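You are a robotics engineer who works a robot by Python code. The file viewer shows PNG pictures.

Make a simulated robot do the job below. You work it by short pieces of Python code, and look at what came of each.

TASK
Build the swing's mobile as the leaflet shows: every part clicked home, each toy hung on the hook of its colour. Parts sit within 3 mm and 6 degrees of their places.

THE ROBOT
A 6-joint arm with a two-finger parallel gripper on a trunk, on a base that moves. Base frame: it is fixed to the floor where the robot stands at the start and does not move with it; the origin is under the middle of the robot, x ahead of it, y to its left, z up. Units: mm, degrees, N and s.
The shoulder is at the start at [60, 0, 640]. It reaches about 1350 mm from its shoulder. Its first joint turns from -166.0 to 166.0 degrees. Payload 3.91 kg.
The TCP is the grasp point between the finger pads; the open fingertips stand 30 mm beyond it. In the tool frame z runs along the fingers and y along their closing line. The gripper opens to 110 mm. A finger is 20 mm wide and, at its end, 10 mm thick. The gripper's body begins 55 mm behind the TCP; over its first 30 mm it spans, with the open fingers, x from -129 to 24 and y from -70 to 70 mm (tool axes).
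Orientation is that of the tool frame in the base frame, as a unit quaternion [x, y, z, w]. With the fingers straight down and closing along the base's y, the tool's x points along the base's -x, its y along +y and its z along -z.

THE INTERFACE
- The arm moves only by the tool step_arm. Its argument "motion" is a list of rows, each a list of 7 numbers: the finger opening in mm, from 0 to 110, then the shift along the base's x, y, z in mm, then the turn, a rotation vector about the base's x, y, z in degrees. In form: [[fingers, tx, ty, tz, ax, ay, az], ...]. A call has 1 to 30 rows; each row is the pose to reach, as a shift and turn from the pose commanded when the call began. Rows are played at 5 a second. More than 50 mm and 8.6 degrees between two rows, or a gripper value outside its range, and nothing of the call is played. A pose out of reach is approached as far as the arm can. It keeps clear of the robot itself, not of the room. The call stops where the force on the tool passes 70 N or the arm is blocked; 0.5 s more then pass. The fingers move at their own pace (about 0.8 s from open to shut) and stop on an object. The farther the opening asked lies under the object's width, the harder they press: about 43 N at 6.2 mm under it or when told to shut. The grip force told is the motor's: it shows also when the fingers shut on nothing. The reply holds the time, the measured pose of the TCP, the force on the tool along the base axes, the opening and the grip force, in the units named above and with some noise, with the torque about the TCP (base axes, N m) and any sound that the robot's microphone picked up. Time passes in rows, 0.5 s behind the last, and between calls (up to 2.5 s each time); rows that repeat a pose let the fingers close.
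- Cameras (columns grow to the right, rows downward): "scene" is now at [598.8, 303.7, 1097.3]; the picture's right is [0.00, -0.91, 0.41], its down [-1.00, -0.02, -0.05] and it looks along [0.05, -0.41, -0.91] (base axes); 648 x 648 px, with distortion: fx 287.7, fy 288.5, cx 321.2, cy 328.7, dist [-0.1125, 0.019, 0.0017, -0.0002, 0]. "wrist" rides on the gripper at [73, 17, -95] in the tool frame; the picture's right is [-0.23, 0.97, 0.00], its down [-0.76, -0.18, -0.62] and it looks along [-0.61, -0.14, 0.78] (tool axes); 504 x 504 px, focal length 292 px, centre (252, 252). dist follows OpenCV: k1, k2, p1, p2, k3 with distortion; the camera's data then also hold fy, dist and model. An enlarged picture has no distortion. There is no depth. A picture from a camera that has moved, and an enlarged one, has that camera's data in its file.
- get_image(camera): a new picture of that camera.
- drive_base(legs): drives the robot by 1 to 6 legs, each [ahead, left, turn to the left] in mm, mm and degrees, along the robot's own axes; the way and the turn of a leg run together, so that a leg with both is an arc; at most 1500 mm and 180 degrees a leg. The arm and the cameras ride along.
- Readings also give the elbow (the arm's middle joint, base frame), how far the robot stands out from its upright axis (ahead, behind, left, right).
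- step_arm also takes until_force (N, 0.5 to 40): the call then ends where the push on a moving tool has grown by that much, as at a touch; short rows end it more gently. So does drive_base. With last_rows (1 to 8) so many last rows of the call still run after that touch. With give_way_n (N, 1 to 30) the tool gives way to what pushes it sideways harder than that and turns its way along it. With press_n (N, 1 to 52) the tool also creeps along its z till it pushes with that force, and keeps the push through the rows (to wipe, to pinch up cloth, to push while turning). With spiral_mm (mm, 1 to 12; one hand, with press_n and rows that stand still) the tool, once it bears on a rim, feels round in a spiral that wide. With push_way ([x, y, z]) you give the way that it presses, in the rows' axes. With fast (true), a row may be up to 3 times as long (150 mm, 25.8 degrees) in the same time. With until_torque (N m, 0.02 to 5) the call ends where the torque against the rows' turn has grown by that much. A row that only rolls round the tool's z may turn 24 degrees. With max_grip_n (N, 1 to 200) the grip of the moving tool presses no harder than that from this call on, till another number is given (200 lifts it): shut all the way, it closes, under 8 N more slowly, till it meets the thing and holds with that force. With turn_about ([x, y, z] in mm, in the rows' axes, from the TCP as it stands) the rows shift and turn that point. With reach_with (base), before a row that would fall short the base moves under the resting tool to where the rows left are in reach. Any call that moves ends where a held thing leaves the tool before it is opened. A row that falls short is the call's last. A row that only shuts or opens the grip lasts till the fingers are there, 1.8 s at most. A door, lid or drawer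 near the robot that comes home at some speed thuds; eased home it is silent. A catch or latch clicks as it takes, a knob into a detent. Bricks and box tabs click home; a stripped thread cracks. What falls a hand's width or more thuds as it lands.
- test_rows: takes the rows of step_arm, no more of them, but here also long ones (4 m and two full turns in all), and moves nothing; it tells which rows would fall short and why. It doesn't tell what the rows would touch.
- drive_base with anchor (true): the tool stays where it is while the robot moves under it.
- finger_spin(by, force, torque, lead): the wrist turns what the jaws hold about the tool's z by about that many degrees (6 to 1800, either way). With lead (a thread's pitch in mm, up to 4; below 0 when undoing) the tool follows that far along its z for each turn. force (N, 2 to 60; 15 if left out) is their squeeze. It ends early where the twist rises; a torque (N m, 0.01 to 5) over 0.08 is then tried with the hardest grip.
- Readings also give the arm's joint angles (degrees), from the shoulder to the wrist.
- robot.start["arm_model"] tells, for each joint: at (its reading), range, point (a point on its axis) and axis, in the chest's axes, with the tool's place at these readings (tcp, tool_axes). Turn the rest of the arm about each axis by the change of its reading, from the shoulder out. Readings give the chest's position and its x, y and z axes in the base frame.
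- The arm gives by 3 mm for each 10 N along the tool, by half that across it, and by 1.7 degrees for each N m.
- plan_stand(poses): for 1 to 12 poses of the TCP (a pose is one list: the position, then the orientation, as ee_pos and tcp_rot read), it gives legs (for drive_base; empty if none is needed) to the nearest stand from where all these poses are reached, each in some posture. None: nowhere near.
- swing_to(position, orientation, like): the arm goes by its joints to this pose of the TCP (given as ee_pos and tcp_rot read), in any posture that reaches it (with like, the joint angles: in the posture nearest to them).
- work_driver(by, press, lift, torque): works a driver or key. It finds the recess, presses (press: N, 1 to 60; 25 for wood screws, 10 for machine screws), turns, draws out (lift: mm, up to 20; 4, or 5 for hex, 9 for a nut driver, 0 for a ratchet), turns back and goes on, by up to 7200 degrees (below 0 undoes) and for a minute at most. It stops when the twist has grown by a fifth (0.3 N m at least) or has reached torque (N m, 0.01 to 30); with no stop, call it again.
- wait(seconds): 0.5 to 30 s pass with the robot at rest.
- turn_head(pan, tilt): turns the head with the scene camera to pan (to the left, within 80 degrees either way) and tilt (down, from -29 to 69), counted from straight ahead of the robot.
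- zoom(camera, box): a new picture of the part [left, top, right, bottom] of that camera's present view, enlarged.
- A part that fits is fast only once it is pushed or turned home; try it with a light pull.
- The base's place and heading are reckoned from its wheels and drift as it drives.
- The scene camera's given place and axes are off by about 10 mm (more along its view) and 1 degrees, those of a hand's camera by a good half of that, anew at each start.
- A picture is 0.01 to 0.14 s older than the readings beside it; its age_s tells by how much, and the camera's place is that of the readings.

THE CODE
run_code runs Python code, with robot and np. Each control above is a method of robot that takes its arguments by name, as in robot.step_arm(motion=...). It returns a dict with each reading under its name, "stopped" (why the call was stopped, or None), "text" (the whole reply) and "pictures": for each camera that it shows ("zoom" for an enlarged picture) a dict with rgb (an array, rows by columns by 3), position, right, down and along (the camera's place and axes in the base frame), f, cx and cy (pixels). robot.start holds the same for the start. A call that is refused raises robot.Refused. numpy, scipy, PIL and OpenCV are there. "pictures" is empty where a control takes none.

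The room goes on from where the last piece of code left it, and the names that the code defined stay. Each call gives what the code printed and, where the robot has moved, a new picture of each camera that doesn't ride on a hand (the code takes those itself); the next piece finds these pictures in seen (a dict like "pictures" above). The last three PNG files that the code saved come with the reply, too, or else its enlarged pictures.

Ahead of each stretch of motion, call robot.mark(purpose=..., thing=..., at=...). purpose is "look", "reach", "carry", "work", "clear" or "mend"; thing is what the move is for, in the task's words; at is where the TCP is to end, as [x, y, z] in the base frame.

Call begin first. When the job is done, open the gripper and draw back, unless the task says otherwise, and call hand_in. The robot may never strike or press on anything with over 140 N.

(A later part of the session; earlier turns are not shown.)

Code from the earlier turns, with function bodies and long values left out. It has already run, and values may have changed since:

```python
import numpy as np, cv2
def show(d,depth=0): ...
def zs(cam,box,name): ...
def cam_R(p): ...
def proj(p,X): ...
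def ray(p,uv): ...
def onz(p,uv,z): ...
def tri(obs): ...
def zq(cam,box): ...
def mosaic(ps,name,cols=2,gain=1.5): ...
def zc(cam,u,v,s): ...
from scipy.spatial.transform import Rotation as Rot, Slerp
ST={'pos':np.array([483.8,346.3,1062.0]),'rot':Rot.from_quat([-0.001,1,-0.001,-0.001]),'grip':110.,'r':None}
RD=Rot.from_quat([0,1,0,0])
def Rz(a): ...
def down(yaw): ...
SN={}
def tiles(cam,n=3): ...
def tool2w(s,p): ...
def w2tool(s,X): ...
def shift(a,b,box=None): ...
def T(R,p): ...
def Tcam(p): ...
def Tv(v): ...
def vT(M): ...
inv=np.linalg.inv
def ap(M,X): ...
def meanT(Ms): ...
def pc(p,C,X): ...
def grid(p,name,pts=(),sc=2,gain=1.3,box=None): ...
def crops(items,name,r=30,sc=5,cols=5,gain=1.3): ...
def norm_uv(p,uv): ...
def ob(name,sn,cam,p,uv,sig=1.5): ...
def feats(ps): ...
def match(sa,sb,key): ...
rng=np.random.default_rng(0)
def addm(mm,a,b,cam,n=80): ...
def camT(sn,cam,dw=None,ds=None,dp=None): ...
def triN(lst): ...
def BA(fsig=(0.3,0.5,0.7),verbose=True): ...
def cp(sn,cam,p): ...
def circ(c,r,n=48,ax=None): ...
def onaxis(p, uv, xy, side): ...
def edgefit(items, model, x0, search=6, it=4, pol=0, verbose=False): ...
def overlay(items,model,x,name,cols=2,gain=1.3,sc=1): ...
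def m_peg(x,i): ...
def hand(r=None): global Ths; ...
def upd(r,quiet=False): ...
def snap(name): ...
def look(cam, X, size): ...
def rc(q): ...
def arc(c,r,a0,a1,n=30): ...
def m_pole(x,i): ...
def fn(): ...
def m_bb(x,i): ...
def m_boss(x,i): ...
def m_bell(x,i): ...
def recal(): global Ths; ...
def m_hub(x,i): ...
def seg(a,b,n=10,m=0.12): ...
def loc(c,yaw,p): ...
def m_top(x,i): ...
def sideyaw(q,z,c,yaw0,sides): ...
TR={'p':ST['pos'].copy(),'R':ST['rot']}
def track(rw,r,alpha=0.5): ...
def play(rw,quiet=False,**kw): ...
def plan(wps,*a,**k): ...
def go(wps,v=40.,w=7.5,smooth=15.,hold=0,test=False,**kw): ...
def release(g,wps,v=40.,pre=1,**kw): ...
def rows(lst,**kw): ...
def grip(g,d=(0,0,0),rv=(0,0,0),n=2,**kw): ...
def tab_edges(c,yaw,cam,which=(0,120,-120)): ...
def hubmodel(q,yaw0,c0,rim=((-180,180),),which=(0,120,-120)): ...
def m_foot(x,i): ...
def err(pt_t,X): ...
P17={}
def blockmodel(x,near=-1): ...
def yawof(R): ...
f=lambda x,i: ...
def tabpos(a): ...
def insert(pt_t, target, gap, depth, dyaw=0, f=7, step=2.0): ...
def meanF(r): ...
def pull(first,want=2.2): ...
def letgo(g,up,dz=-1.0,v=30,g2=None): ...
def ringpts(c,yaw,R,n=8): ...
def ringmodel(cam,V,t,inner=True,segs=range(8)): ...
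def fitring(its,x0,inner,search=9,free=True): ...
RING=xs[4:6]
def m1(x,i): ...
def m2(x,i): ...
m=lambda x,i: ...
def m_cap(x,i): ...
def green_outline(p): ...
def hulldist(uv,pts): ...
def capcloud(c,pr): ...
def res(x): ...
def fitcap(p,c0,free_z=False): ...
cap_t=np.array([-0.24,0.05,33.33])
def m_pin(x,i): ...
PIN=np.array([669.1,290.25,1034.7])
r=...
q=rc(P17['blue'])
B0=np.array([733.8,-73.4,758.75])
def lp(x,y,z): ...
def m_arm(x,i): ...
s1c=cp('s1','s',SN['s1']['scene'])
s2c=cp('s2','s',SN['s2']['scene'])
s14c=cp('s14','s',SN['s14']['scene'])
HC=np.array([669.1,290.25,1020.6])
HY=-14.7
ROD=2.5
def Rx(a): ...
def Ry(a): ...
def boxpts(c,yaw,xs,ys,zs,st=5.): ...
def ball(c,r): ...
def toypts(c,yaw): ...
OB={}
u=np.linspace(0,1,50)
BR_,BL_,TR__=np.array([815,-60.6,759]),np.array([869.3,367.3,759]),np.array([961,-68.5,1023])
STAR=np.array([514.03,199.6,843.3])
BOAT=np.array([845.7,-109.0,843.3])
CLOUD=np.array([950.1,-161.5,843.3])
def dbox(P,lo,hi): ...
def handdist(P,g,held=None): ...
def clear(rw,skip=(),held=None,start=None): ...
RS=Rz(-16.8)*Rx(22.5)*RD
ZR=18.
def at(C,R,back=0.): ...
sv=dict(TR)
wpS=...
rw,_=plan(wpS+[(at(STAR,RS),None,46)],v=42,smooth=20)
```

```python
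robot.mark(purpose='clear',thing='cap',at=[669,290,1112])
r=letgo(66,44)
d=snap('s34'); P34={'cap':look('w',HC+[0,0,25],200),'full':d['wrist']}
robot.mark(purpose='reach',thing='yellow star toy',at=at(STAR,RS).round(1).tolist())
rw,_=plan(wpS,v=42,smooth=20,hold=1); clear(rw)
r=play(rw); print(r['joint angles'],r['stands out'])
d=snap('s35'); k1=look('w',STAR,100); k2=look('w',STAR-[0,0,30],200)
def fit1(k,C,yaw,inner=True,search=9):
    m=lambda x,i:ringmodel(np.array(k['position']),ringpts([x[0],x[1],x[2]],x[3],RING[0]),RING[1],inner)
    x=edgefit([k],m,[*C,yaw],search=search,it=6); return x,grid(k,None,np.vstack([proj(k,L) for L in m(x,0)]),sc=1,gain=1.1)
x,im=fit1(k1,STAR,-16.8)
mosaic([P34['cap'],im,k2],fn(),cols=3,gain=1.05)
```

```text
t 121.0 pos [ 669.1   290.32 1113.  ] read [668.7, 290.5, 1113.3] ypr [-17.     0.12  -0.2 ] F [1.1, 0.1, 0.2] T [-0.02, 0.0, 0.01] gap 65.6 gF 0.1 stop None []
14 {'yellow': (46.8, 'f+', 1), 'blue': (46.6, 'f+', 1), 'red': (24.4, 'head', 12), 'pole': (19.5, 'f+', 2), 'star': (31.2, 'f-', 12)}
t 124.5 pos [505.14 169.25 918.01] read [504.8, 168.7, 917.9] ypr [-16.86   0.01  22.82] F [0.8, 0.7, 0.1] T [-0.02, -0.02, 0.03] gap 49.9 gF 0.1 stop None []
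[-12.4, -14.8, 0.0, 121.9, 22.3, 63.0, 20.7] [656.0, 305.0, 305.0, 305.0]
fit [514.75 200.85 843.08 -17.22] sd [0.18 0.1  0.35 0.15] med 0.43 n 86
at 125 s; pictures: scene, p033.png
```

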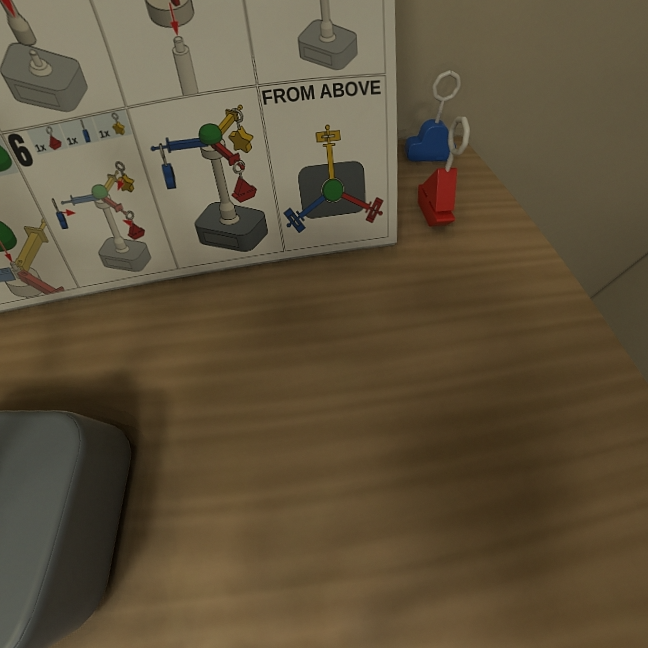

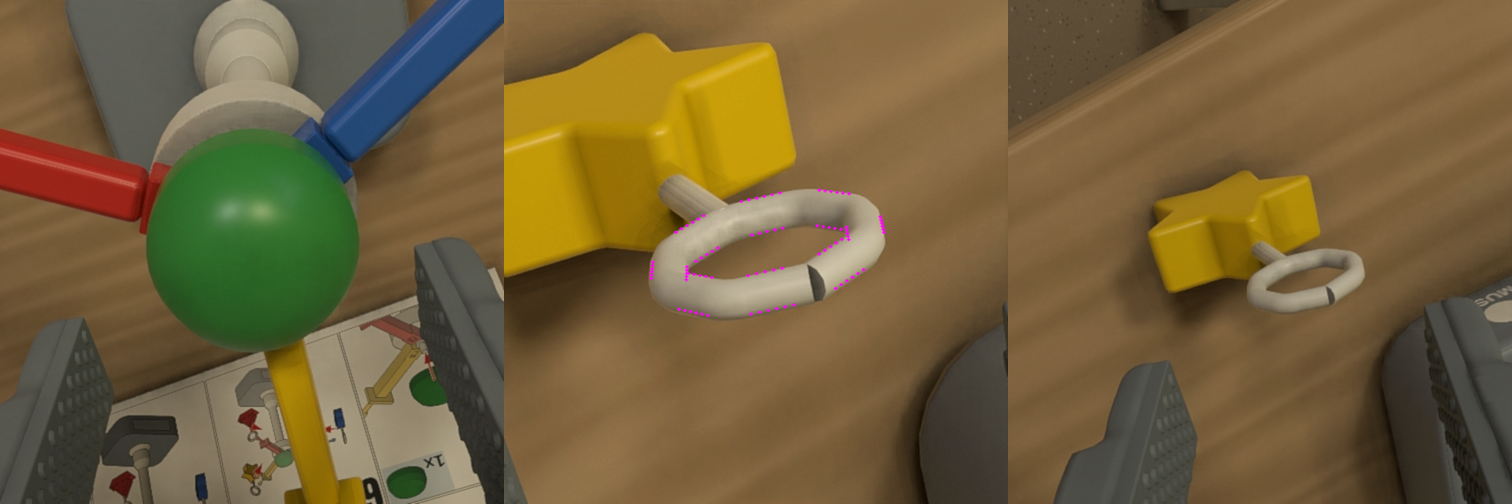

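```python
STAR=np.array([514.6,200.7,843.2]); RS=Rz(-17)*Rx(22.5)*RD
r=go([(at(STAR,RS),RS,44)],v=22,hold=1)
d=snap('s36'); k1=look('w',STAR,120); x,im1=fit1(k1,STAR,-17)
c_t=ap(inv(d['H']),x[:3]); print('ring in tool',c_t)
e=ST['rot'].apply([0,c_t[1],0])
assert abs(c_t[1])<3.5 and abs(c_t[0])<4
r=grip(15,e*0.8,n=2,max_grip_n=15)
d=snap('s37'); k2=look('w',STAR,120); x,im2=fit1(k2,x[:3],-17)
mosaic([im1,im2],fn(),cols=2,gain=1.05)
```

```text
t 126.3 pos [513.14 195.22 858.99] read [513.6, 195.0, 858.3] ypr [-17.27  -0.25  22.61] F [-0.6, -0.4, -0.7] T [0.0, 0.01, -0.01] gap 45.0 gF 0.0 stop None []
fit [514.37 200.87 844.28 -17.82] sd [0.13 0.03 0.18 0.15] med 0.46 n 88
ring in tool [ 0.564 -0.336 15.798]
t 127.8 pos [513.21 195.11 859.01] read [513.6, 194.9, 858.4] ypr [-17.29  -0.06  22.48] F [0.5, -0.2, -0.6] T [-0.03, 0.04, 0.02] gap 30.1 gF 11.6 stop None []
fit [513.91 201.07 844.57 -16.99] sd [0.23 0.07 0.34 0.34] med 0.77 n 88
at 128 s; pictures: scene, p034.png
```

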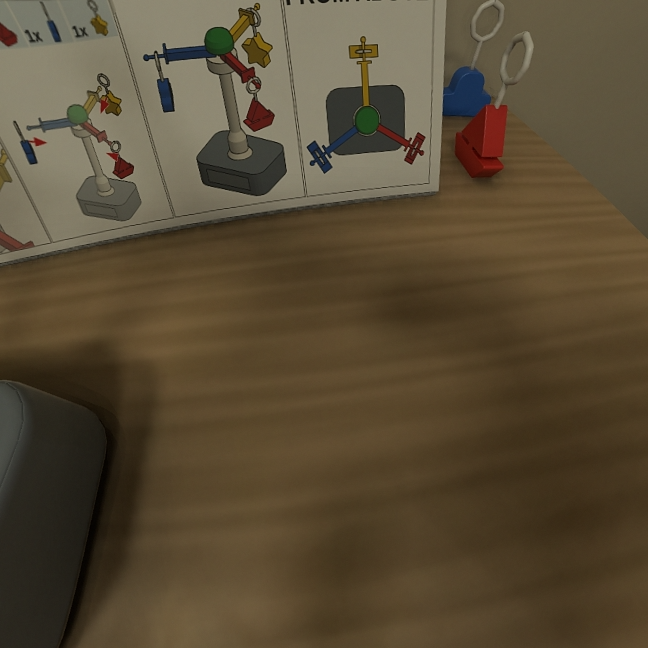

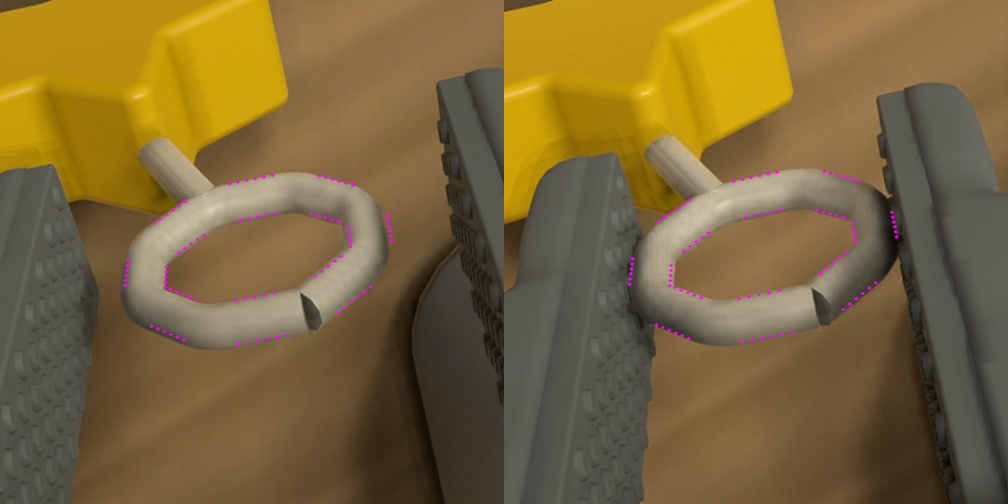

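```python
def ringin(k,C,yaw,z):
    m=lambda x,i:ringmodel(np.array(k['position']),ringpts([x[0],x[1],z],x[2],RING[0]),RING[1],True)
    x=edgefit([k],m,[C[0],C[1],yaw],search=8,it=6); return inv(SN[k['sn']]['H'])@T(Rz(x[2]),[x[0],x[1],z])
held=ringin(k2,[514.4,200.9],-17.3,843.4); print(vT(held)[:3]); ref_in=k2; held0=held.copy()
def pose_for(C,yaw,held):
    H=T(Rz(yaw),C)@inv(held); return H[:3,3],Rot.from_matrix(H[:3,:3])
ZH=7.3
def hook(a,rad,dz=0.): return loc(HC,HY+a,[rad,0,ZH+dz])
pA,RA=pose_for(hook(0,160),HY,held)
wp=[(ST['pos']+ST['rot'].apply([0,0,-55]),None,None),([545,105,960],None,None),([740,130,1040],RA,None),(pA+Rz(HY).apply([6,-45,0]),RA,None),(pA,RA,None)]
rw,_=plan(wp,v=36,smooth=18,hold=1); del OB['star']; clear(rw,held=held); print(robot.test_rows(motion=rw.tolist())['text'])
```

```text
fit [514.79 201.37 -16.45] sd [0.04 0.05 0.23] med 0.69 n 88
[ 0.371 -0.013 16.887]
18 {'yellow': (8.2, 'f+', 16), 'red': (23.2, 'head', 0), 'base': (57.0, 'toy', 0), 'leaflet': (40.2, 'head', 17), 'wall': (55.7, 'head', 16), 'table': (3.9, 'toy', 0)}
every row is in reach
at 128 s; pictures: scene
```

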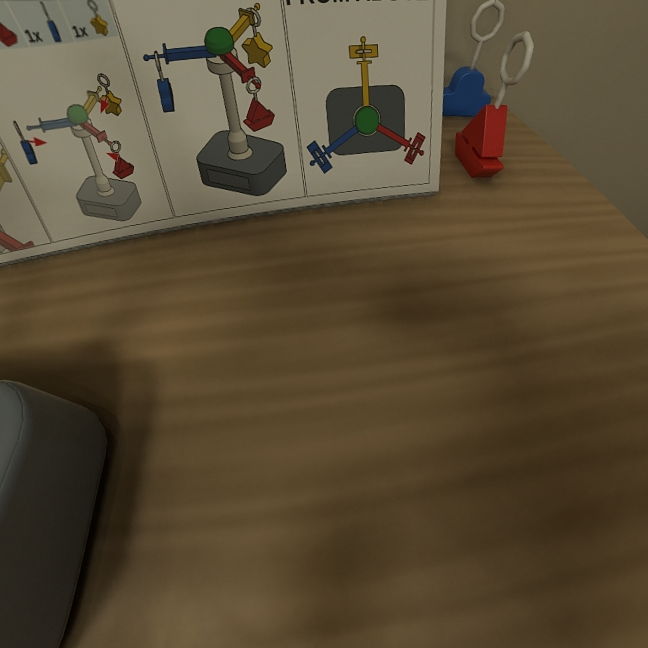

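```python
pA,RA=pose_for(hook(0,163),HY,held)
wp=[(ST['pos']+ST['rot'].apply([0,0,-55]),None,None),([545,105,960],None,None),([745,130,1040],RA,None),(pA+Rz(HY).apply([9,-45,0]),RA,None),(pA,RA,None)]
rw,_=plan(wp,v=34,smooth=16,hold=1); clear(rw,held=held)
robot.mark(purpose='carry',thing='yellow star toy',at=pose_for(hook(0,118.5,-8.3),HY,held)[0].round(1).tolist())
r=play(rw)
d=snap('s38'); Cn=(d['H']@held)[:3,3]; k1=look('w',Cn,120); k2=look('w',hook(0,125),200)
held=ringin(k1,Cn,HY,Cn[2]); print(vT(inv(held0)@held), 'ring',Rz(HY).inv().apply((d['H']@held)[:3,3]-hook(0,0)))
def hookmodel(k,a,x):
    cam=np.array(k['position']); P=lambda r:hook(a,r)+Rz(HY+a).apply([x[0],x[1],x[2]])
    A,B=P(112),P(132); n=np.cross(B-A,A-cam); n/=np.linalg.norm(n); c=P(138.4); v=(c-cam)/np.linalg.norm(c-cam); w=np.cross(v,n); w*=np.sign(np.dot(w,B-A)); n2=np.cross(w,v)
    t=np.radians(np.linspace(-115,115,24))
    return [seg(A+n*ROD,B+n*ROD),seg(A-n*ROD,B-n*ROD),c+4.7*(np.cos(t)[:,None]*w+np.sin(t)[:,None]*n2)]
xk=edgefit([k2],lambda x,i:hookmodel(k2,0,[x[0],x[1],0]),[0,0],search=7)
mosaic([k1,grid(k2,None,np.vstack([proj(k2,L) for L in hookmodel(k2,0,[*xk,0])]),sc=1,gain=1)],fn(),cols=2,gain=1.15)
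```

```text
19 {'yellow': (11.6, 'f+', 17), 'red': (23.2, 'head', 0), 'base': (57.0, 'toy', 0), 'leaflet': (37.8, 'head', 15), 'wall': (51.8, 'head', 15), 'table': (3.7, 'toy', 0)}
t 132.5 pos [ 824.65  244.75 1043.57] read [824.4, 243.6, 1042.8] ypr [-15.22  -0.02  22.31] F [0.2, -0.3, -0.6] T [0.04, 0.0, -0.01] gap 30.1 gF 12.3 stop None []
fit [826.31 250.89 -13.91] sd [0.05 0.04 0.32] med 0.72 n 88
[ 0.346 -0.047  0.     0.17  -0.042  0.471] ring [162.05    1.818   0.041]
fit [-0.66  0.12] sd [0.08 0.06] med 0.67 n 44
at 133 s; pictures: scene, p035.png
```

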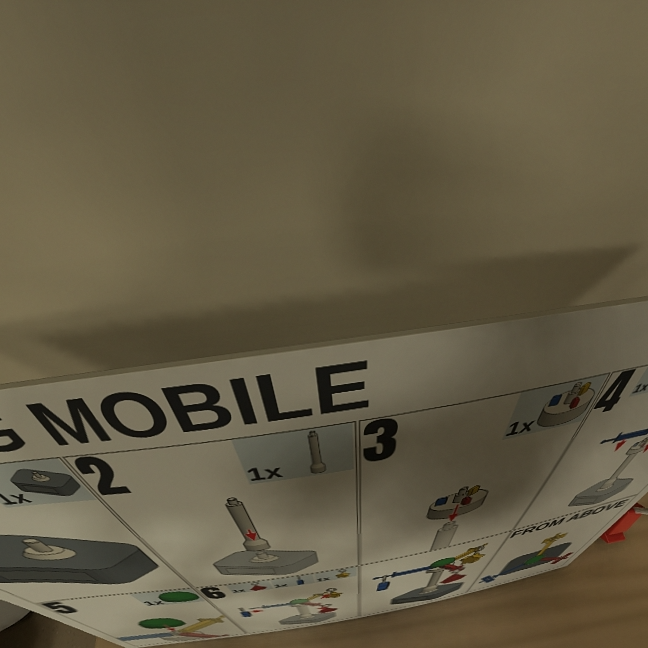

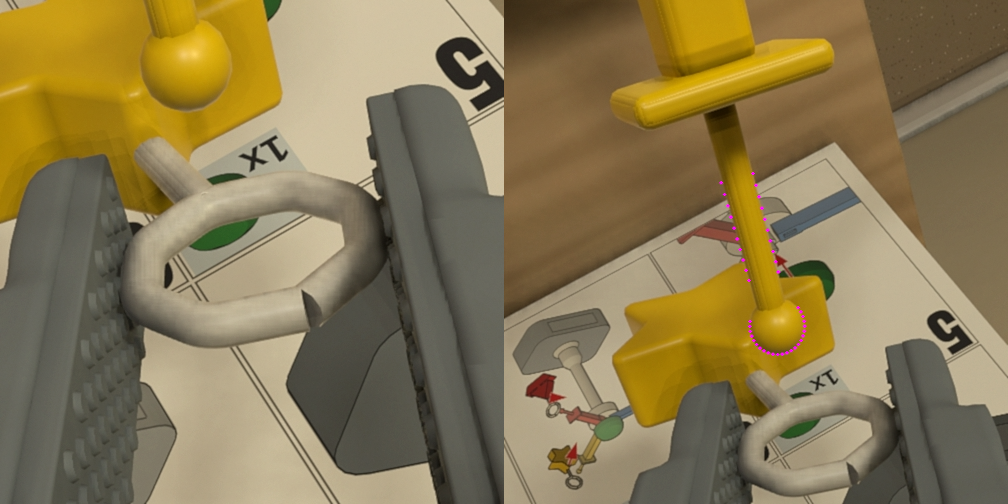

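```python
def rel(a,off): return Rz(HY+a).inv().apply((ST['H']@held)[:3,3]-hook(a,0))-np.array([off[0],off[1],0])
def thread(a,off,yaw=None):
    yaw=HY+a if yaw is None else yaw
    o=Rz(HY+a).apply([off[0],off[1],0]); P=lambda rad,dz:pose_for(hook(a,rad,dz)+o,yaw,held)
    R=P(118.5,0)[1]
    r=go([(P(150,0)[0],R,None),(P(127,0)[0],None,None),(P(118.5,-2)[0],None,None),(P(118.5,-5.5)[0],None,None)],v=11,smooth=3,hold=1)
    print('ring',rel(a,off)); return r
def settle(a,off,dz=-7.9):
    e=np.array([118.5,0,dz])-rel(a,off); e=Rz(HY+a).apply(e)
    e[2]=max(e[2]*0.85,-3); r=rows([e*0.6,e,e]); print('ring',rel(a,off)); return r
held=held0.copy(); off=xk.copy()
r=thread(0,off)
r=settle(0,off)
d=snap('s39'); k1=look('w',hook(0,118),150); mosaic([k1],fn(),cols=1,gain=1.15)
```

```text
t 134.2 pos [ 781.96  252.97 1038.08] read [781.6, 252.6, 1037.5] ypr [-15.23  -0.02  22.3 ] F [0.2, 0.4, -0.3] T [0.02, -0.02, 0.0] gap 30.1 gF 11.6 stop None []
ring [118.983  -1.144  -5.447]
t 135.0 pos [ 780.75  254.64 1036.04] read [780.6, 254.7, 1036.5] ypr [-15.21  -0.03  22.31] F [-0.5, -0.5, 0.5] T [-0.04, 0.02, -0.03] gap 30.1 gF 12.1 stop None []
ring [117.392   0.163  -7.485]
at 135 s; pictures: scene, p036.png
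```

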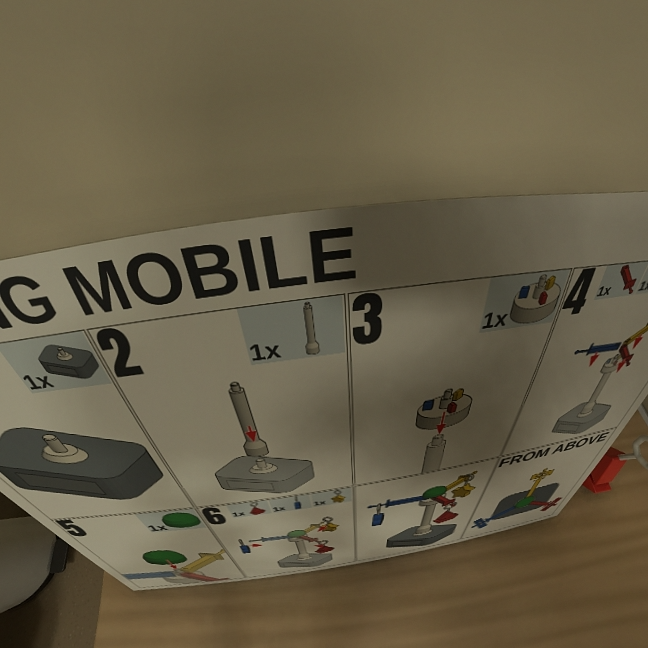

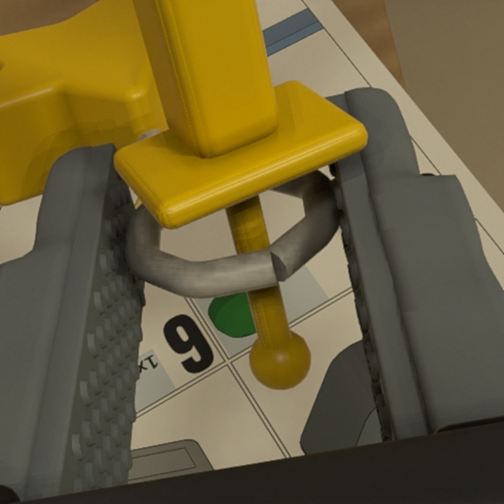

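```python
def unhand(a,back=55):
    o=Rz(HY+a).apply([np.clip(118.5-rel(a,off)[0],-1,1)*0.6,0,0]); b=ST['rot'].apply([0,0,-back])
    rw=[[ST['grip'],*o,0,0,0]] if np.linalg.norm(o)>0.4 else []
    rw+=[[34,*o,0,0,0],[44,*o,0,0,0],[48,*o,0,0,0]]+[[48,*(o+b*k),0,0,0] for k in (0.08,0.28,0.58,0.85,1)]
    return play(rw)
robot.mark(purpose='clear',thing='yellow star toy',at=(ST['pos']+ST['rot'].apply([0,0,-55])).round(1).tolist())
r=unhand(0)
d=snap('s40'); k1=look('w',hook(0,118,-15),150)
def checkhang(k,a):
    cam=np.array(k['position']); C=hook(a,118,-8.8)
    xk=edgefit([k],lambda x,i:hookmodel(k,a,[x[0],x[1],0]),[0,0],search=6)
    m=lambda x,i:ringmodel(cam,ringpts(hook(a,x[0],-8.8)+Rz(HY+a).apply([0,x[1],0]),HY+a+x[2],RING[0]),RING[1],True,segs=(0,1,6,7))
    x=edgefit([k],m,[118,0,0],search=12,it=6)
    return grid(k,None,np.vstack([proj(k,L) for L in m(x,0)]),sc=1,gain=1.15)
mosaic([checkhang(k1,0),d['wrist']],fn(),cols=2,gain=1)
```

```text
t 137.3 pos [ 776.52  234.51 1086.54] read [776.3, 234.5, 1086.6] ypr [-15.64   0.07  22.19] F [-0.5, -0.4, -0.4] T [-0.03, 0.0, 0.02] gap 48.1 gF 0.1 stop None []
fit [-0.55 -0.13] sd [0.16 0.08] med 0.7 n 41
fit [116.52  -0.03  -0.05] sd [0.06 0.08 0.53] med 0.6 n 44
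at 137 s; pictures: scene, p037.png
```

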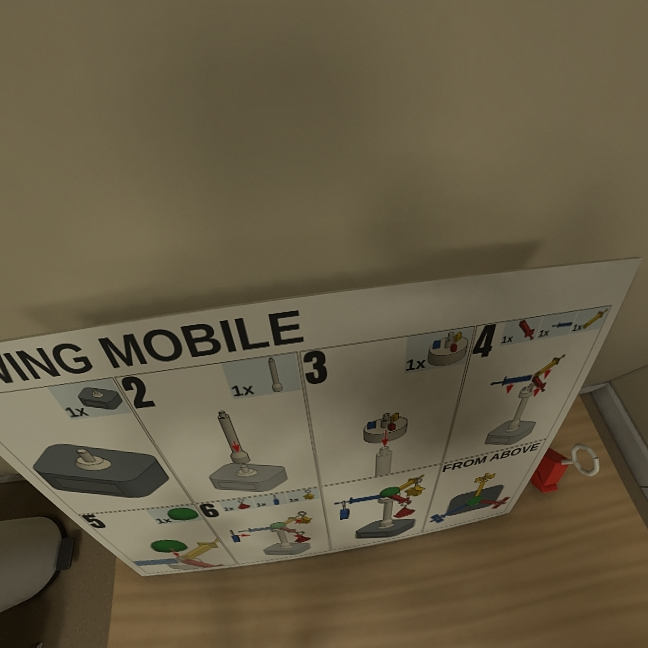

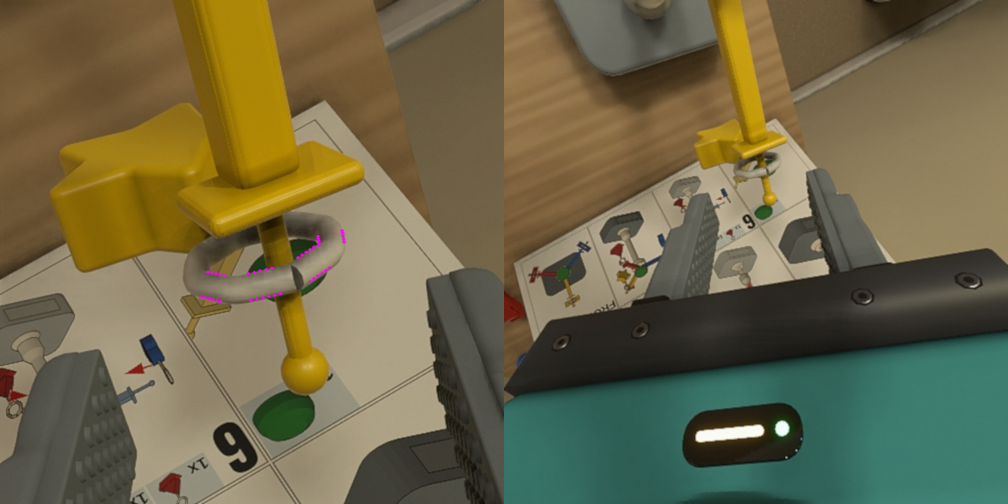

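```python
OB['star']=toypts(hook(0,117,-8.8),HY)
RB=Rz(-100.2)*Rx(22.5)*RD; ZR=18.5
wpB=[([765,120,1095],Rz(-50)*Rx(22.5)*RD,None),(at(BOAT,RB,140),RB,50),(at(BOAT,RB,60),None,50)]
rw,_=plan(wpB+[(at(BOAT,RB),None,46)],v=42,smooth=20); clear(rw); print(robot.test_rows(motion=rw.tolist())['text'])
def testposes(lst):
    rws=[]
    for p,R in lst:
        rv=np.degrees((R*TR['R'].inv()).as_rotvec()); rws.append([46.,*map(float,p-TR['p']),*map(float,rv)])
    print(robot.test_rows(motion=rws)['text'])
hb=inv(T(RB,at(BOAT,RB)))@T(Rz(-100.2),BOAT)
testposes([(at(BOAT,RB),RB),(np.array([650,50,1060.]),Rz(-120)*Rx(22.5)*RD),pose_for(hook(-120,165),HY-120,hb),pose_for(hook(-120,118),HY-120,hb)])
```

```text
17 {'yellow': (26.5, 'f+', 0), 'leaflet': (37.5, 'body', 16), 'table': (59.6, 'f-', 16), 'boat': (1.7, 'f+', 16), 'star': (28.1, 'f-', 0)}
every row is in reach
every row is in reach
at 137 s; pictures: scene
```

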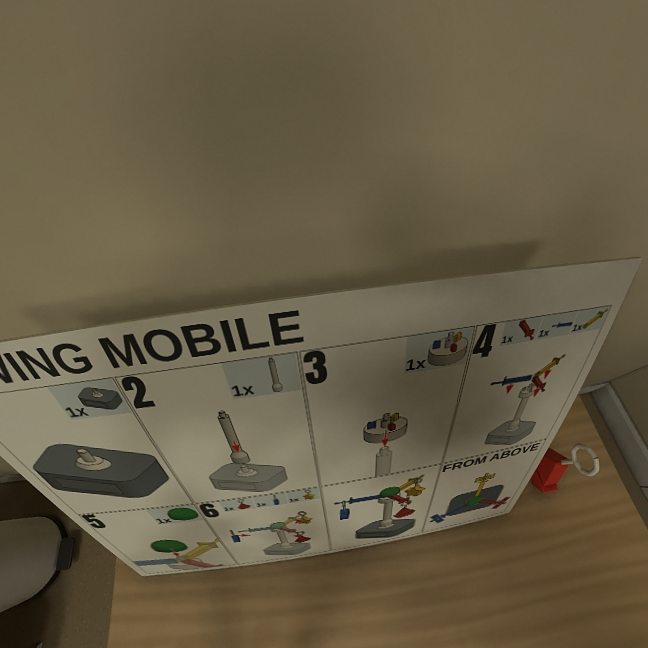

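```python
robot.mark(purpose='reach',thing='red boat toy',at=at(BOAT,RB).round(1).tolist())
r=go(wpB,v=42,smooth=20,hold=1); print(r['joint angles'],r['stands out'])
d=snap('s41'); k1=look('w',BOAT,100)
h=ringin(k1,BOAT,-100.2,843.4); Hn=d['H']@h; BOAT=Hn[:3,3].copy(); by=np.degrees(np.arctan2(Hn[1,0],Hn[0,0])); print(BOAT,by)
m=ringmodel(np.array(k1['position']),ringpts(BOAT,by,RING[0]),RING[1],True)
mosaic([grid(k1,None,np.vstack([proj(k1,L) for L in m]),sc=1,gain=1.15),d['wrist']],fn(),cols=2,gain=1)
```

```text
t 141.4 pos [ 816.45 -104.87  916.54] read [815.8, -104.1, 916.1] ypr [-100.18   -0.19   22.67] F [0.1, -0.7, -0.4] T [0.02, 0.0, -0.01] gap 49.3 gF 0.1 stop None []
[7.6, 9.3, 0.0, 96.9, -1.5, 50.9, 93.2] [861.0, 305.0, 305.0, 305.0]
fit [ 846.45 -109.37  -99.24] sd [0.07 0.06 0.37] med 1.12 n 87
[ 846.45  -109.374  843.4  ] -99.24096680770417
at 141 s; pictures: scene, p038.png
```

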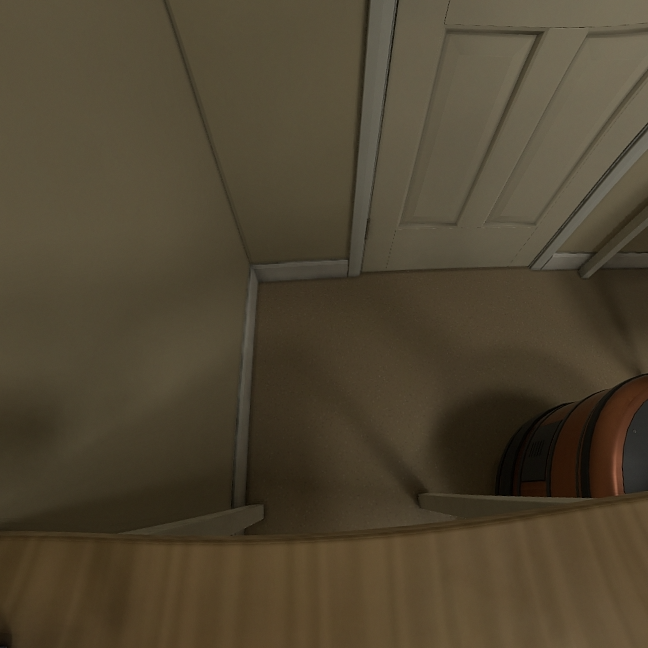

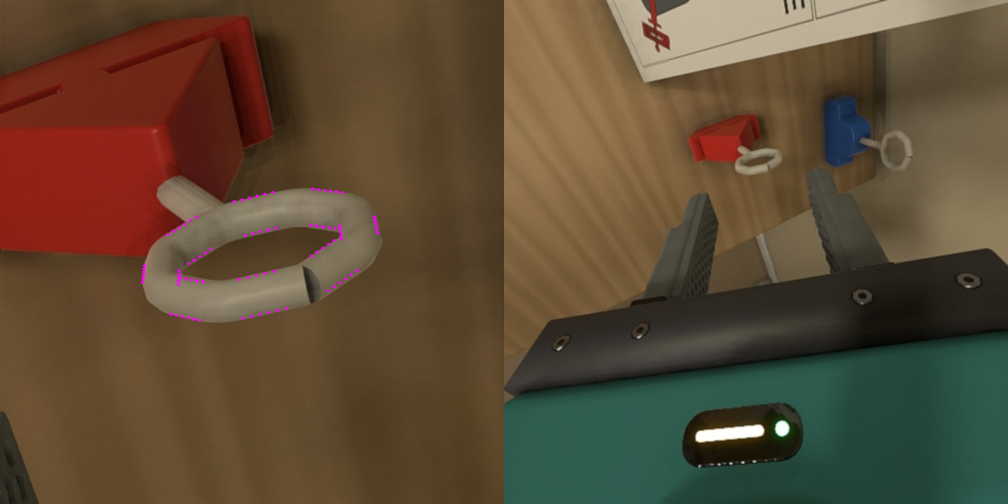

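```python
P41={'cloud':look('w',CLOUD-[0,0,20],150),'full':cp('s41','w',d['wrist'])}
x,im=fit1(k1,BOAT,-99.5)
BOAT=np.array([846.3,-109.0,843.8]); RB=Rz(-99.8)*Rx(22.5)*RD
r=go([(at(BOAT,RB),RB,44)],v=22,hold=1)
d=snap('s42'); k1=look('w',BOAT,120); x,im1=fit1(k1,BOAT,-99.8)
c_t=ap(inv(d['H']),x[:3]); print('ring in tool',c_t)
e=ST['rot'].apply([0,c_t[1],0])
assert abs(c_t[1])<3.5 and abs(c_t[0])<4
r=grip(15,e*0.8,n=2,max_grip_n=15)
d=snap('s43'); k2=look('w',BOAT,120); x2,im2=fit1(k2,x[:3],-99.8)
held=ringin(k2,x[:2],-99.8,843.8); held0=held.copy(); print(held[:3,3])
mosaic([im1,im2,P41['cloud']],fn(),cols=3,gain=1.05)
```

```text
fit [ 845.96 -108.35  845.93  -99.95] sd [0.18 0.29 0.63 0.36] med 0.98 n 86
t 143.1 pos [ 839.48 -107.29  860.88] read [840.4, -107.0, 860.2] ypr [-100.16   -0.15   22.5 ] F [-0.4, 0.3, -0.3] T [0.01, -0.01, 0.0] gap 44.6 gF 0.0 stop None []
fit [ 846.26 -108.59  845.09  -99.13] sd [0.1  0.28 0.41 0.45] med 1.21 n 88
ring in tool [-0.039  0.328 17.228]
t 144.8 pos [ 839.92 -107.26  860.99] read [840.8, -106.9, 860.2] ypr [-99.86  -0.05  22.77] F [0.3, 0.0, 1.1] T [0.02, -0.05, 0.0] gap 30.1 gF 11.9 stop None []
fit [ 846.67 -108.51  844.39  -99.75] sd [0.07 0.21 0.32 0.38] med 0.88 n 88
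fit [ 846.78 -108.88  -99.38] sd [0.07 0.08 0.44] med 1.07 n 88
[-0.397 -0.165 18.575]
at 145 s; pictures: scene, p039.png
```

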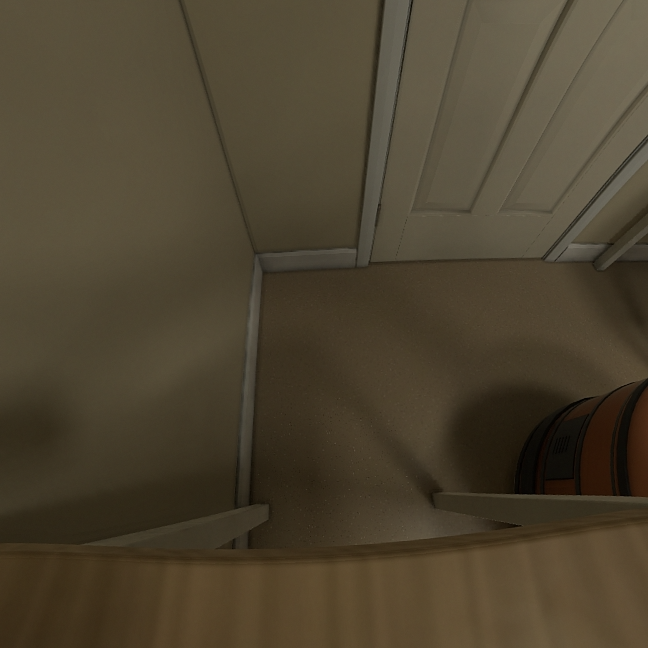

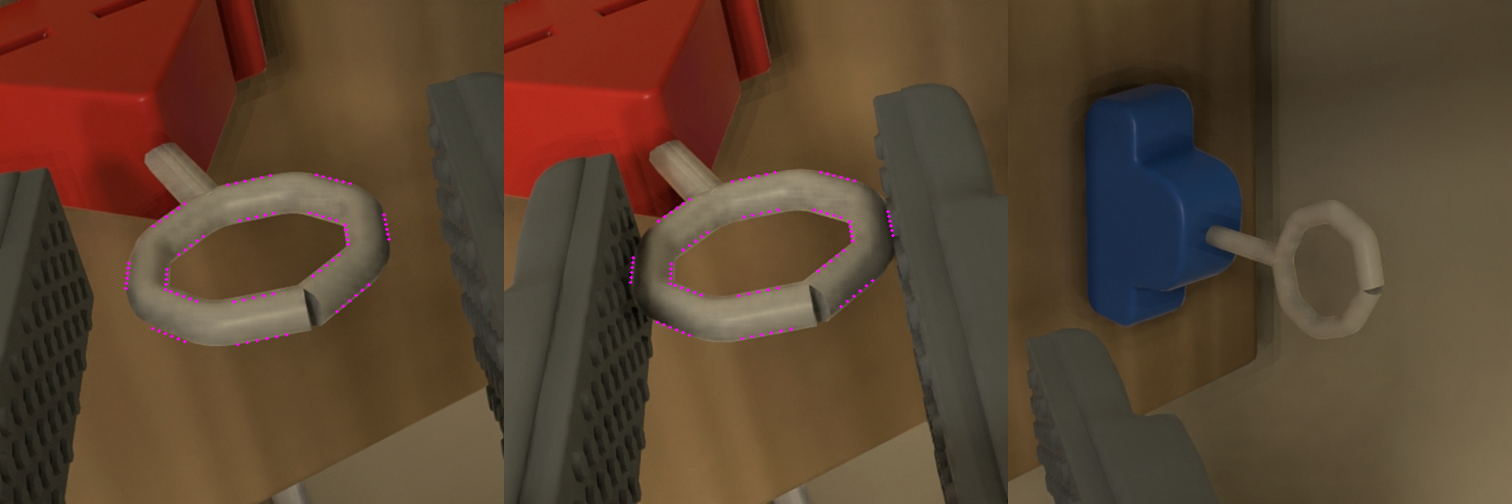

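```python
del OB['boat']
pA,RA=pose_for(hook(-120,160),HY-120,held)
wp=[(ST['pos']+ST['rot'].apply([0,0,-55]),None,None),([690,-50,1010],None,None),(pA+Rz(HY-120).apply([25,45,0]),RA,None),(pA+Rz(HY-120).apply([14,8,0]),RA,None),(pA,RA,None)]
rw,_=plan(wp,v=34,smooth=16,hold=1); clear(rw,held=held); t=robot.test_rows(motion=rw.tolist())['text']; print(t)
assert t.startswith('every')
robot.mark(purpose='carry',thing='red boat toy',at=pose_for(hook(-120,118.5,-8.3),HY-120,held)[0].round(1).tolist())
r=play(rw); print(r['joint angles'])
def prehang(name,a):
    d=snap(name); Cn=(d['H']@held)[:3,3]; k1=look('w',Cn,120); k2=look('w',hook(a,125),200)
    h=ringin(k1,Cn,HY+a,Cn[2]); print('slip',vT(inv(held0)@h), 'ring',Rz(HY+a).inv().apply((d['H']@h)[:3,3]-hook(a,0)))
    xk=edgefit([k2],lambda x,i:hookmodel(k2,a,[x[0],x[1],0]),[0,0],search=7)
    mosaic([k1,grid(k2,None,np.vstack([proj(k2,L) for L in hookmodel(k2,a,[*xk,0])]),sc=1,gain=1)],fn(),cols=2,gain=1.15)
    return xk
off=prehang('s44',-120)
```

```text
19 {'red': (8.6, 'f-', 18), 'leaflet': (30.9, 'toy', 3), 'table': (3.8, 'toy', 0)}
every row is in reach
t 149.5 pos [ 552.54  181.57 1045.63] read [552.8, 181.7, 1043.9] ypr [-135.31   -0.22   22.55] F [0.2, 1.0, 1.0] T [0.04, 0.0, 0.0] gap 30.1 gF 11.5 stop None []
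[-28.6, -9.6, 0.0, 104.0, -22.1, 79.9, 166.7]
fit [ 557.13  176.17 -135.65] sd [0.04 0.05 0.31] med 0.74 n 88
slip [ 0.069  0.092  0.     0.222  0.171 -0.827] ring [159.85    0.652   0.514]
fit [-0.34  1.02] sd [0.08 0.05] med 0.57 n 44
at 149 s; pictures: scene, p040.png
```

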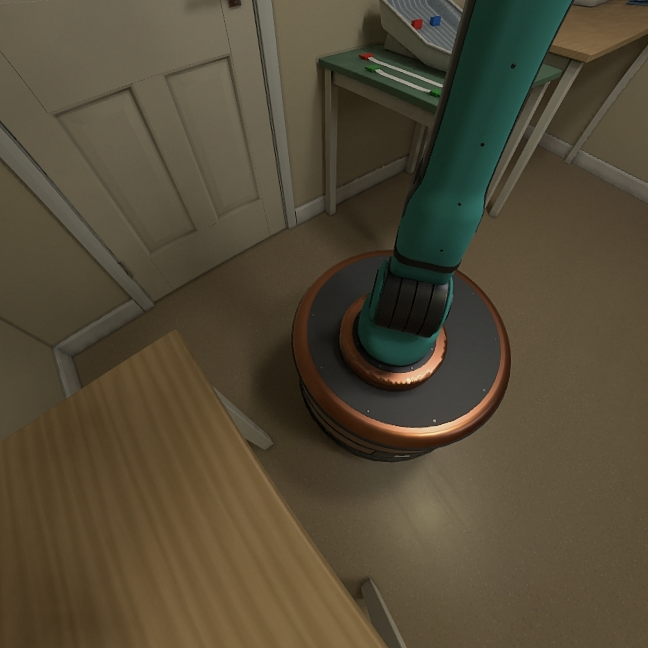

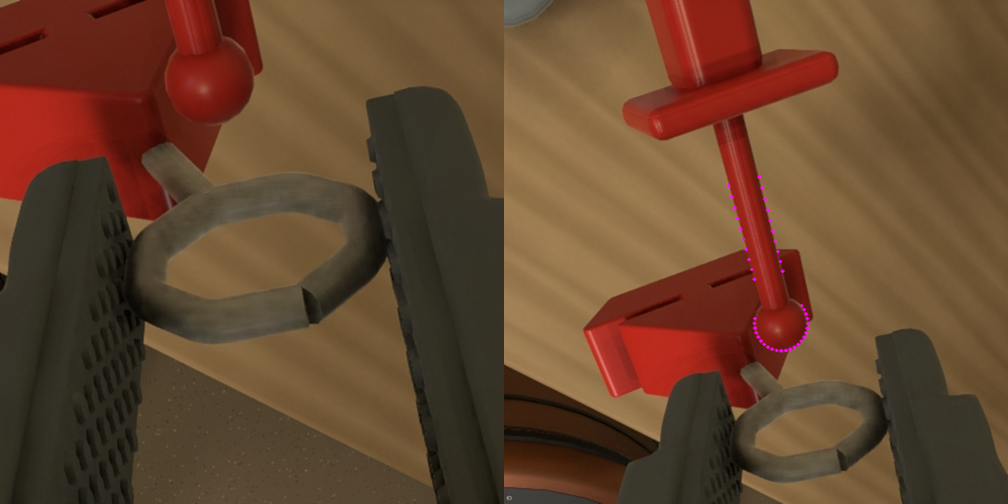

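```python
def settle(a,off,dz=-7.9):
    e=np.array([118.7,0,dz])-rel(a,off); e[:2]*=0.65; e=Rz(HY+a).apply(e)
    e[2]=max(e[2]*0.85,-3); r=rows([e*0.6,e,e]); print('ring',rel(a,off)); return r
r=thread(-120,off,HY-120+0.5)
r=settle(-120,off)
d=snap('s45'); k1=look('w',hook(-120,118),150); mosaic([k1],fn(),cols=1,gain=1.15)
```

```text
t 151.3 pos [ 580.12  210.1  1039.28] read [580.1, 210.2, 1039.0] ypr [-134.36    0.05   23.  ] F [0.0, -0.2, 0.8] T [0.05, 0.0, 0.02] gap 30.1 gF 11.8 stop None []
ring [120.235  -0.781  -5.787]
t 152.0 pos [ 581.71  211.01 1037.64] read [581.2, 210.3, 1037.8] ypr [-134.36    0.04   22.99] F [-0.2, 0.2, 0.0] T [0.0, 0.0, 0.0] gap 30.1 gF 11.9 stop None []
ring [118.478  -0.292  -7.424]
at 152 s; pictures: scene, p041.png
```

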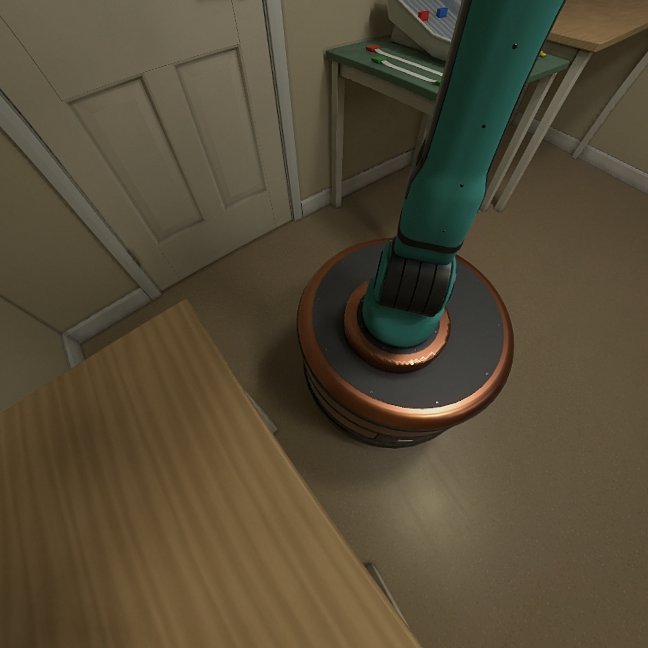

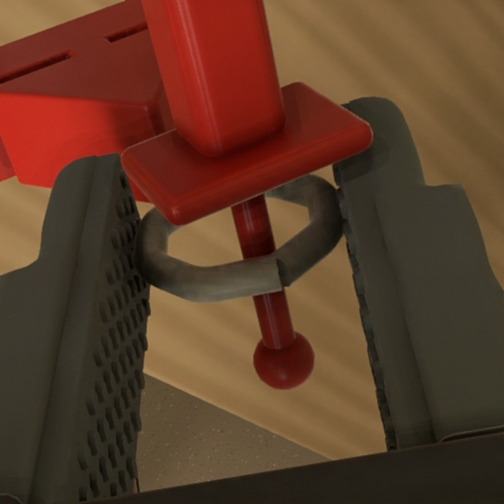

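```python
robot.mark(purpose='clear',thing='red boat toy',at=(ST['pos']+ST['rot'].apply([0,0,-55])).round(1).tolist())
r=unhand(-120); print(r['joint angles'])
d=snap('s46'); k1=look('w',hook(-120,118,-15),150)
mosaic([checkhang(k1,-120),d['wrist']],fn(),cols=2,gain=1)
OB['boat']=toypts(hook(-120,118.5,-8.8),HY-120)
q=P41['cloud']; print('table back edge',onz(q,(248,355),758.8),onz(q,(248,20),758.8))
x,im=fit1(q,CLOUD,-14.5)
CLOUD=np.array([950.1,-161.6,843.6])
RC=Rz(165.5)*Rx(-22.5)*Ry(30)*RD; CT=np.array([2.,0,21.])
def atc(back=0.): return CLOUD-RC.apply(CT+[0,0,back])
wpC=[(ST['pos']+[20,-110,10],None,None),([770,-140,1010],Rz(175)*Rx(-18)*Ry(24)*RD,None),(atc(110),RC,50),(atc(55),None,50)]
rw,_=plan(wpC+[(atc(),None,44)],v=42,smooth=18); clear(rw); print(robot.test_rows(motion=rw.tolist())['text'])
```

```text
t 154.3 pos [ 567.34  225.48 1088.14] read [567.1, 225.6, 1088.0] ypr [-134.38   -0.13   22.96] F [-0.2, 0.0, 0.2] T [-0.02, -0.02, 0.02] gap 48.0 gF 0.0 stop None []
[-32.1, -6.3, 0.0, 96.5, -22.5, 84.6, 167.6]
fit [-0.44  0.86] sd [0.09 0.1 ] med 0.73 n 43
fit [117.83   0.49  -0.05] sd [0.04 0.06 0.31] med 0.44 n 44
table back edge [ 992.375 -242.264  758.8  ] [1007.173 -136.622  758.8  ]
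fit [ 950.61 -161.56  844.13  -14.04] sd [0.34 0.31 0.4  0.31] med 0.48 n 88
20 {'red': (18.6, 'f-', 2), 'leaflet': (17.3, 'head', 19), 'wall': (26.1, 'cam', 19), 'table': (39.4, 'head', 19), 'cloud': (0.7, 'f-', 19), 'boat': (16.2, 'f-', 1)}
every row is in reach
at 154 s; pictures: scene, p042.png
```

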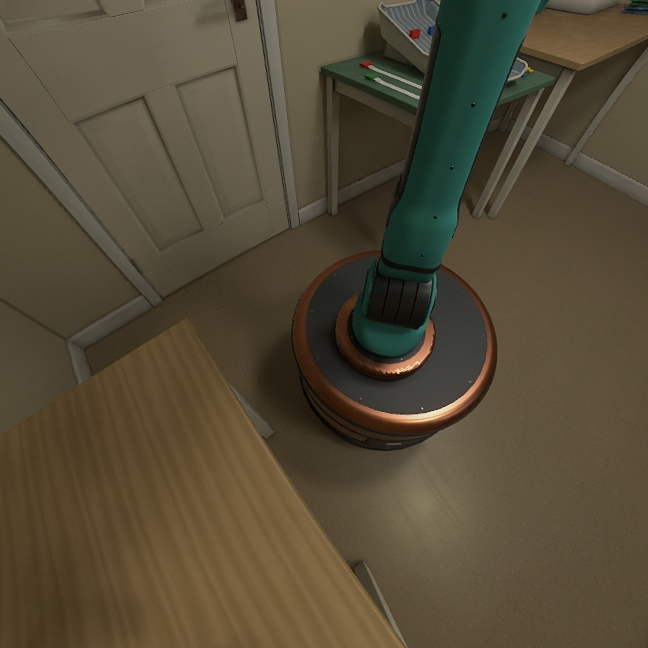

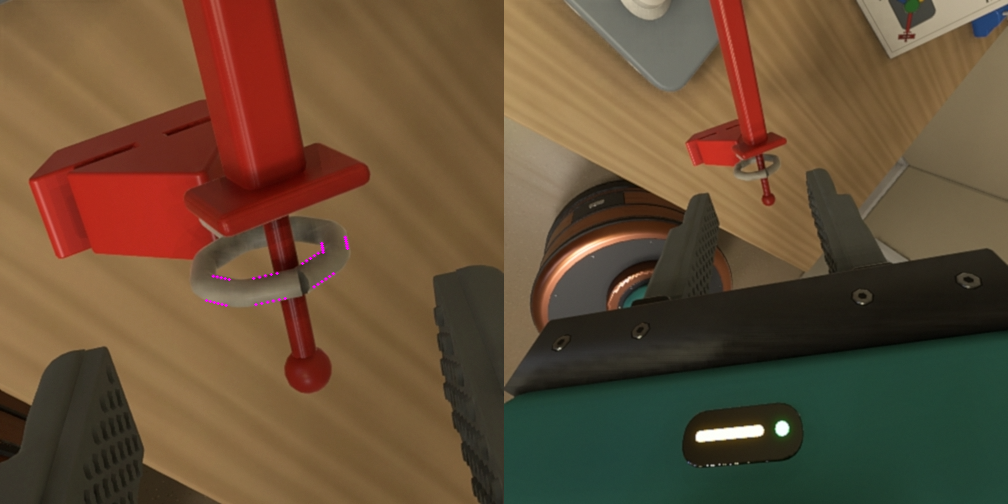

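```python
Hc=T(RC,atc()); P=ap(inv(Hc),OB['leaflet']); dd=dbox(P,(-165,-75,-185),(-30,50,-42)); i=np.argsort(dd)[:4]; print(P[i].round(0),OB['leaflet'][i].round(0),dd[i])
# a likelier head: a box from its pivot to its face, turned by pan and tilt
Cs=inv(SN['s46']['H'])@camT('s46','s'); print(Cs.round(2))
Pc=ap(inv(Cs),P); print('to head box',dbox(Pc,(-62,-25,-130),(62,55,5)).min())
wpC=[(ST['pos']+[15,-90,25],None,None),([770,-150,1020],Rz(175)*Rx(-18)*Ry(24)*RD,None),(atc(110),RC,50),(atc(55),None,50)]
rw,_=plan(wpC+[(atc(),None,44)],v=42,smooth=18); clear(rw); print(robot.test_rows(motion=rw.tolist())['text'])
hc=inv(Hc)@T(Rz(165.5),CLOUD)
pB,RBk=pose_for(hook(120,162),HY+120,hc); print(pB)
sv=dict(TR); TR['p'],TR['R']=atc(),RC
def Rc(y): return Rz(y-165.5)*RC
wpD=[(atc(70)+[0,0,20],None,None),([760,-150,1040],Rc(-150),None),([560,-30,1130],Rc(-60),None),([470,250,1130],Rc(30),None),(pB+Rz(HY+120).apply([30,50,15]),RBk,None),(pB+Rz(HY+120).apply([14,8,0]),RBk,None),(pB,RBk,None)]
rw2,_=plan(wpD,v=42,w=8.0,smooth=16); rw2[:,0]=30; clear(rw2,held=hc,skip=('cloud',)); TR.update(sv)
```

```text
[[-72. -87. -29.]
 [-67. -89. -32.]
 [-76. -84. -27.]
 [-62. -92. -34.]] [[884. -64. 883.]
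 [887. -64. 888.]
 [881. -64. 878.]
 [889. -65. 894.]] [17.344 17.533 17.94  18.485]
[[   0.      0.88   -0.48 -150.49]
 [  -0.93   -0.18   -0.32  -26.64]
 [  -0.37    0.45    0.81  -63.7 ]
 [   0.      0.      0.      1.  ]]
to head box 31.964662936790607
20 {'red': (21.2, 'f-', 0), 'leaflet': (17.3, 'head', 19), 'wall': (26.1, 'cam', 19), 'table': (39.4, 'head', 19), 'cloud': (0.7, 'f-', 19), 'boat': (21.4, 'f-', 1)}
every row is in reach
[ 616.781  456.571 1043.778]
44 {'yellow': (53.4, 'head', 29), 'blue': (14.9, 'f-', 43), 'red': (0.0, 'head', 37), 'pole': (11.9, 'head', 29), 'leaflet': (20.3, 'head', 0), 'wall': (28.2, 'cam', 0), 'table': (4.4, 'toy', 0), 'boat': (3.2, 'head', 37)}
at 154 s; pictures: scene
```

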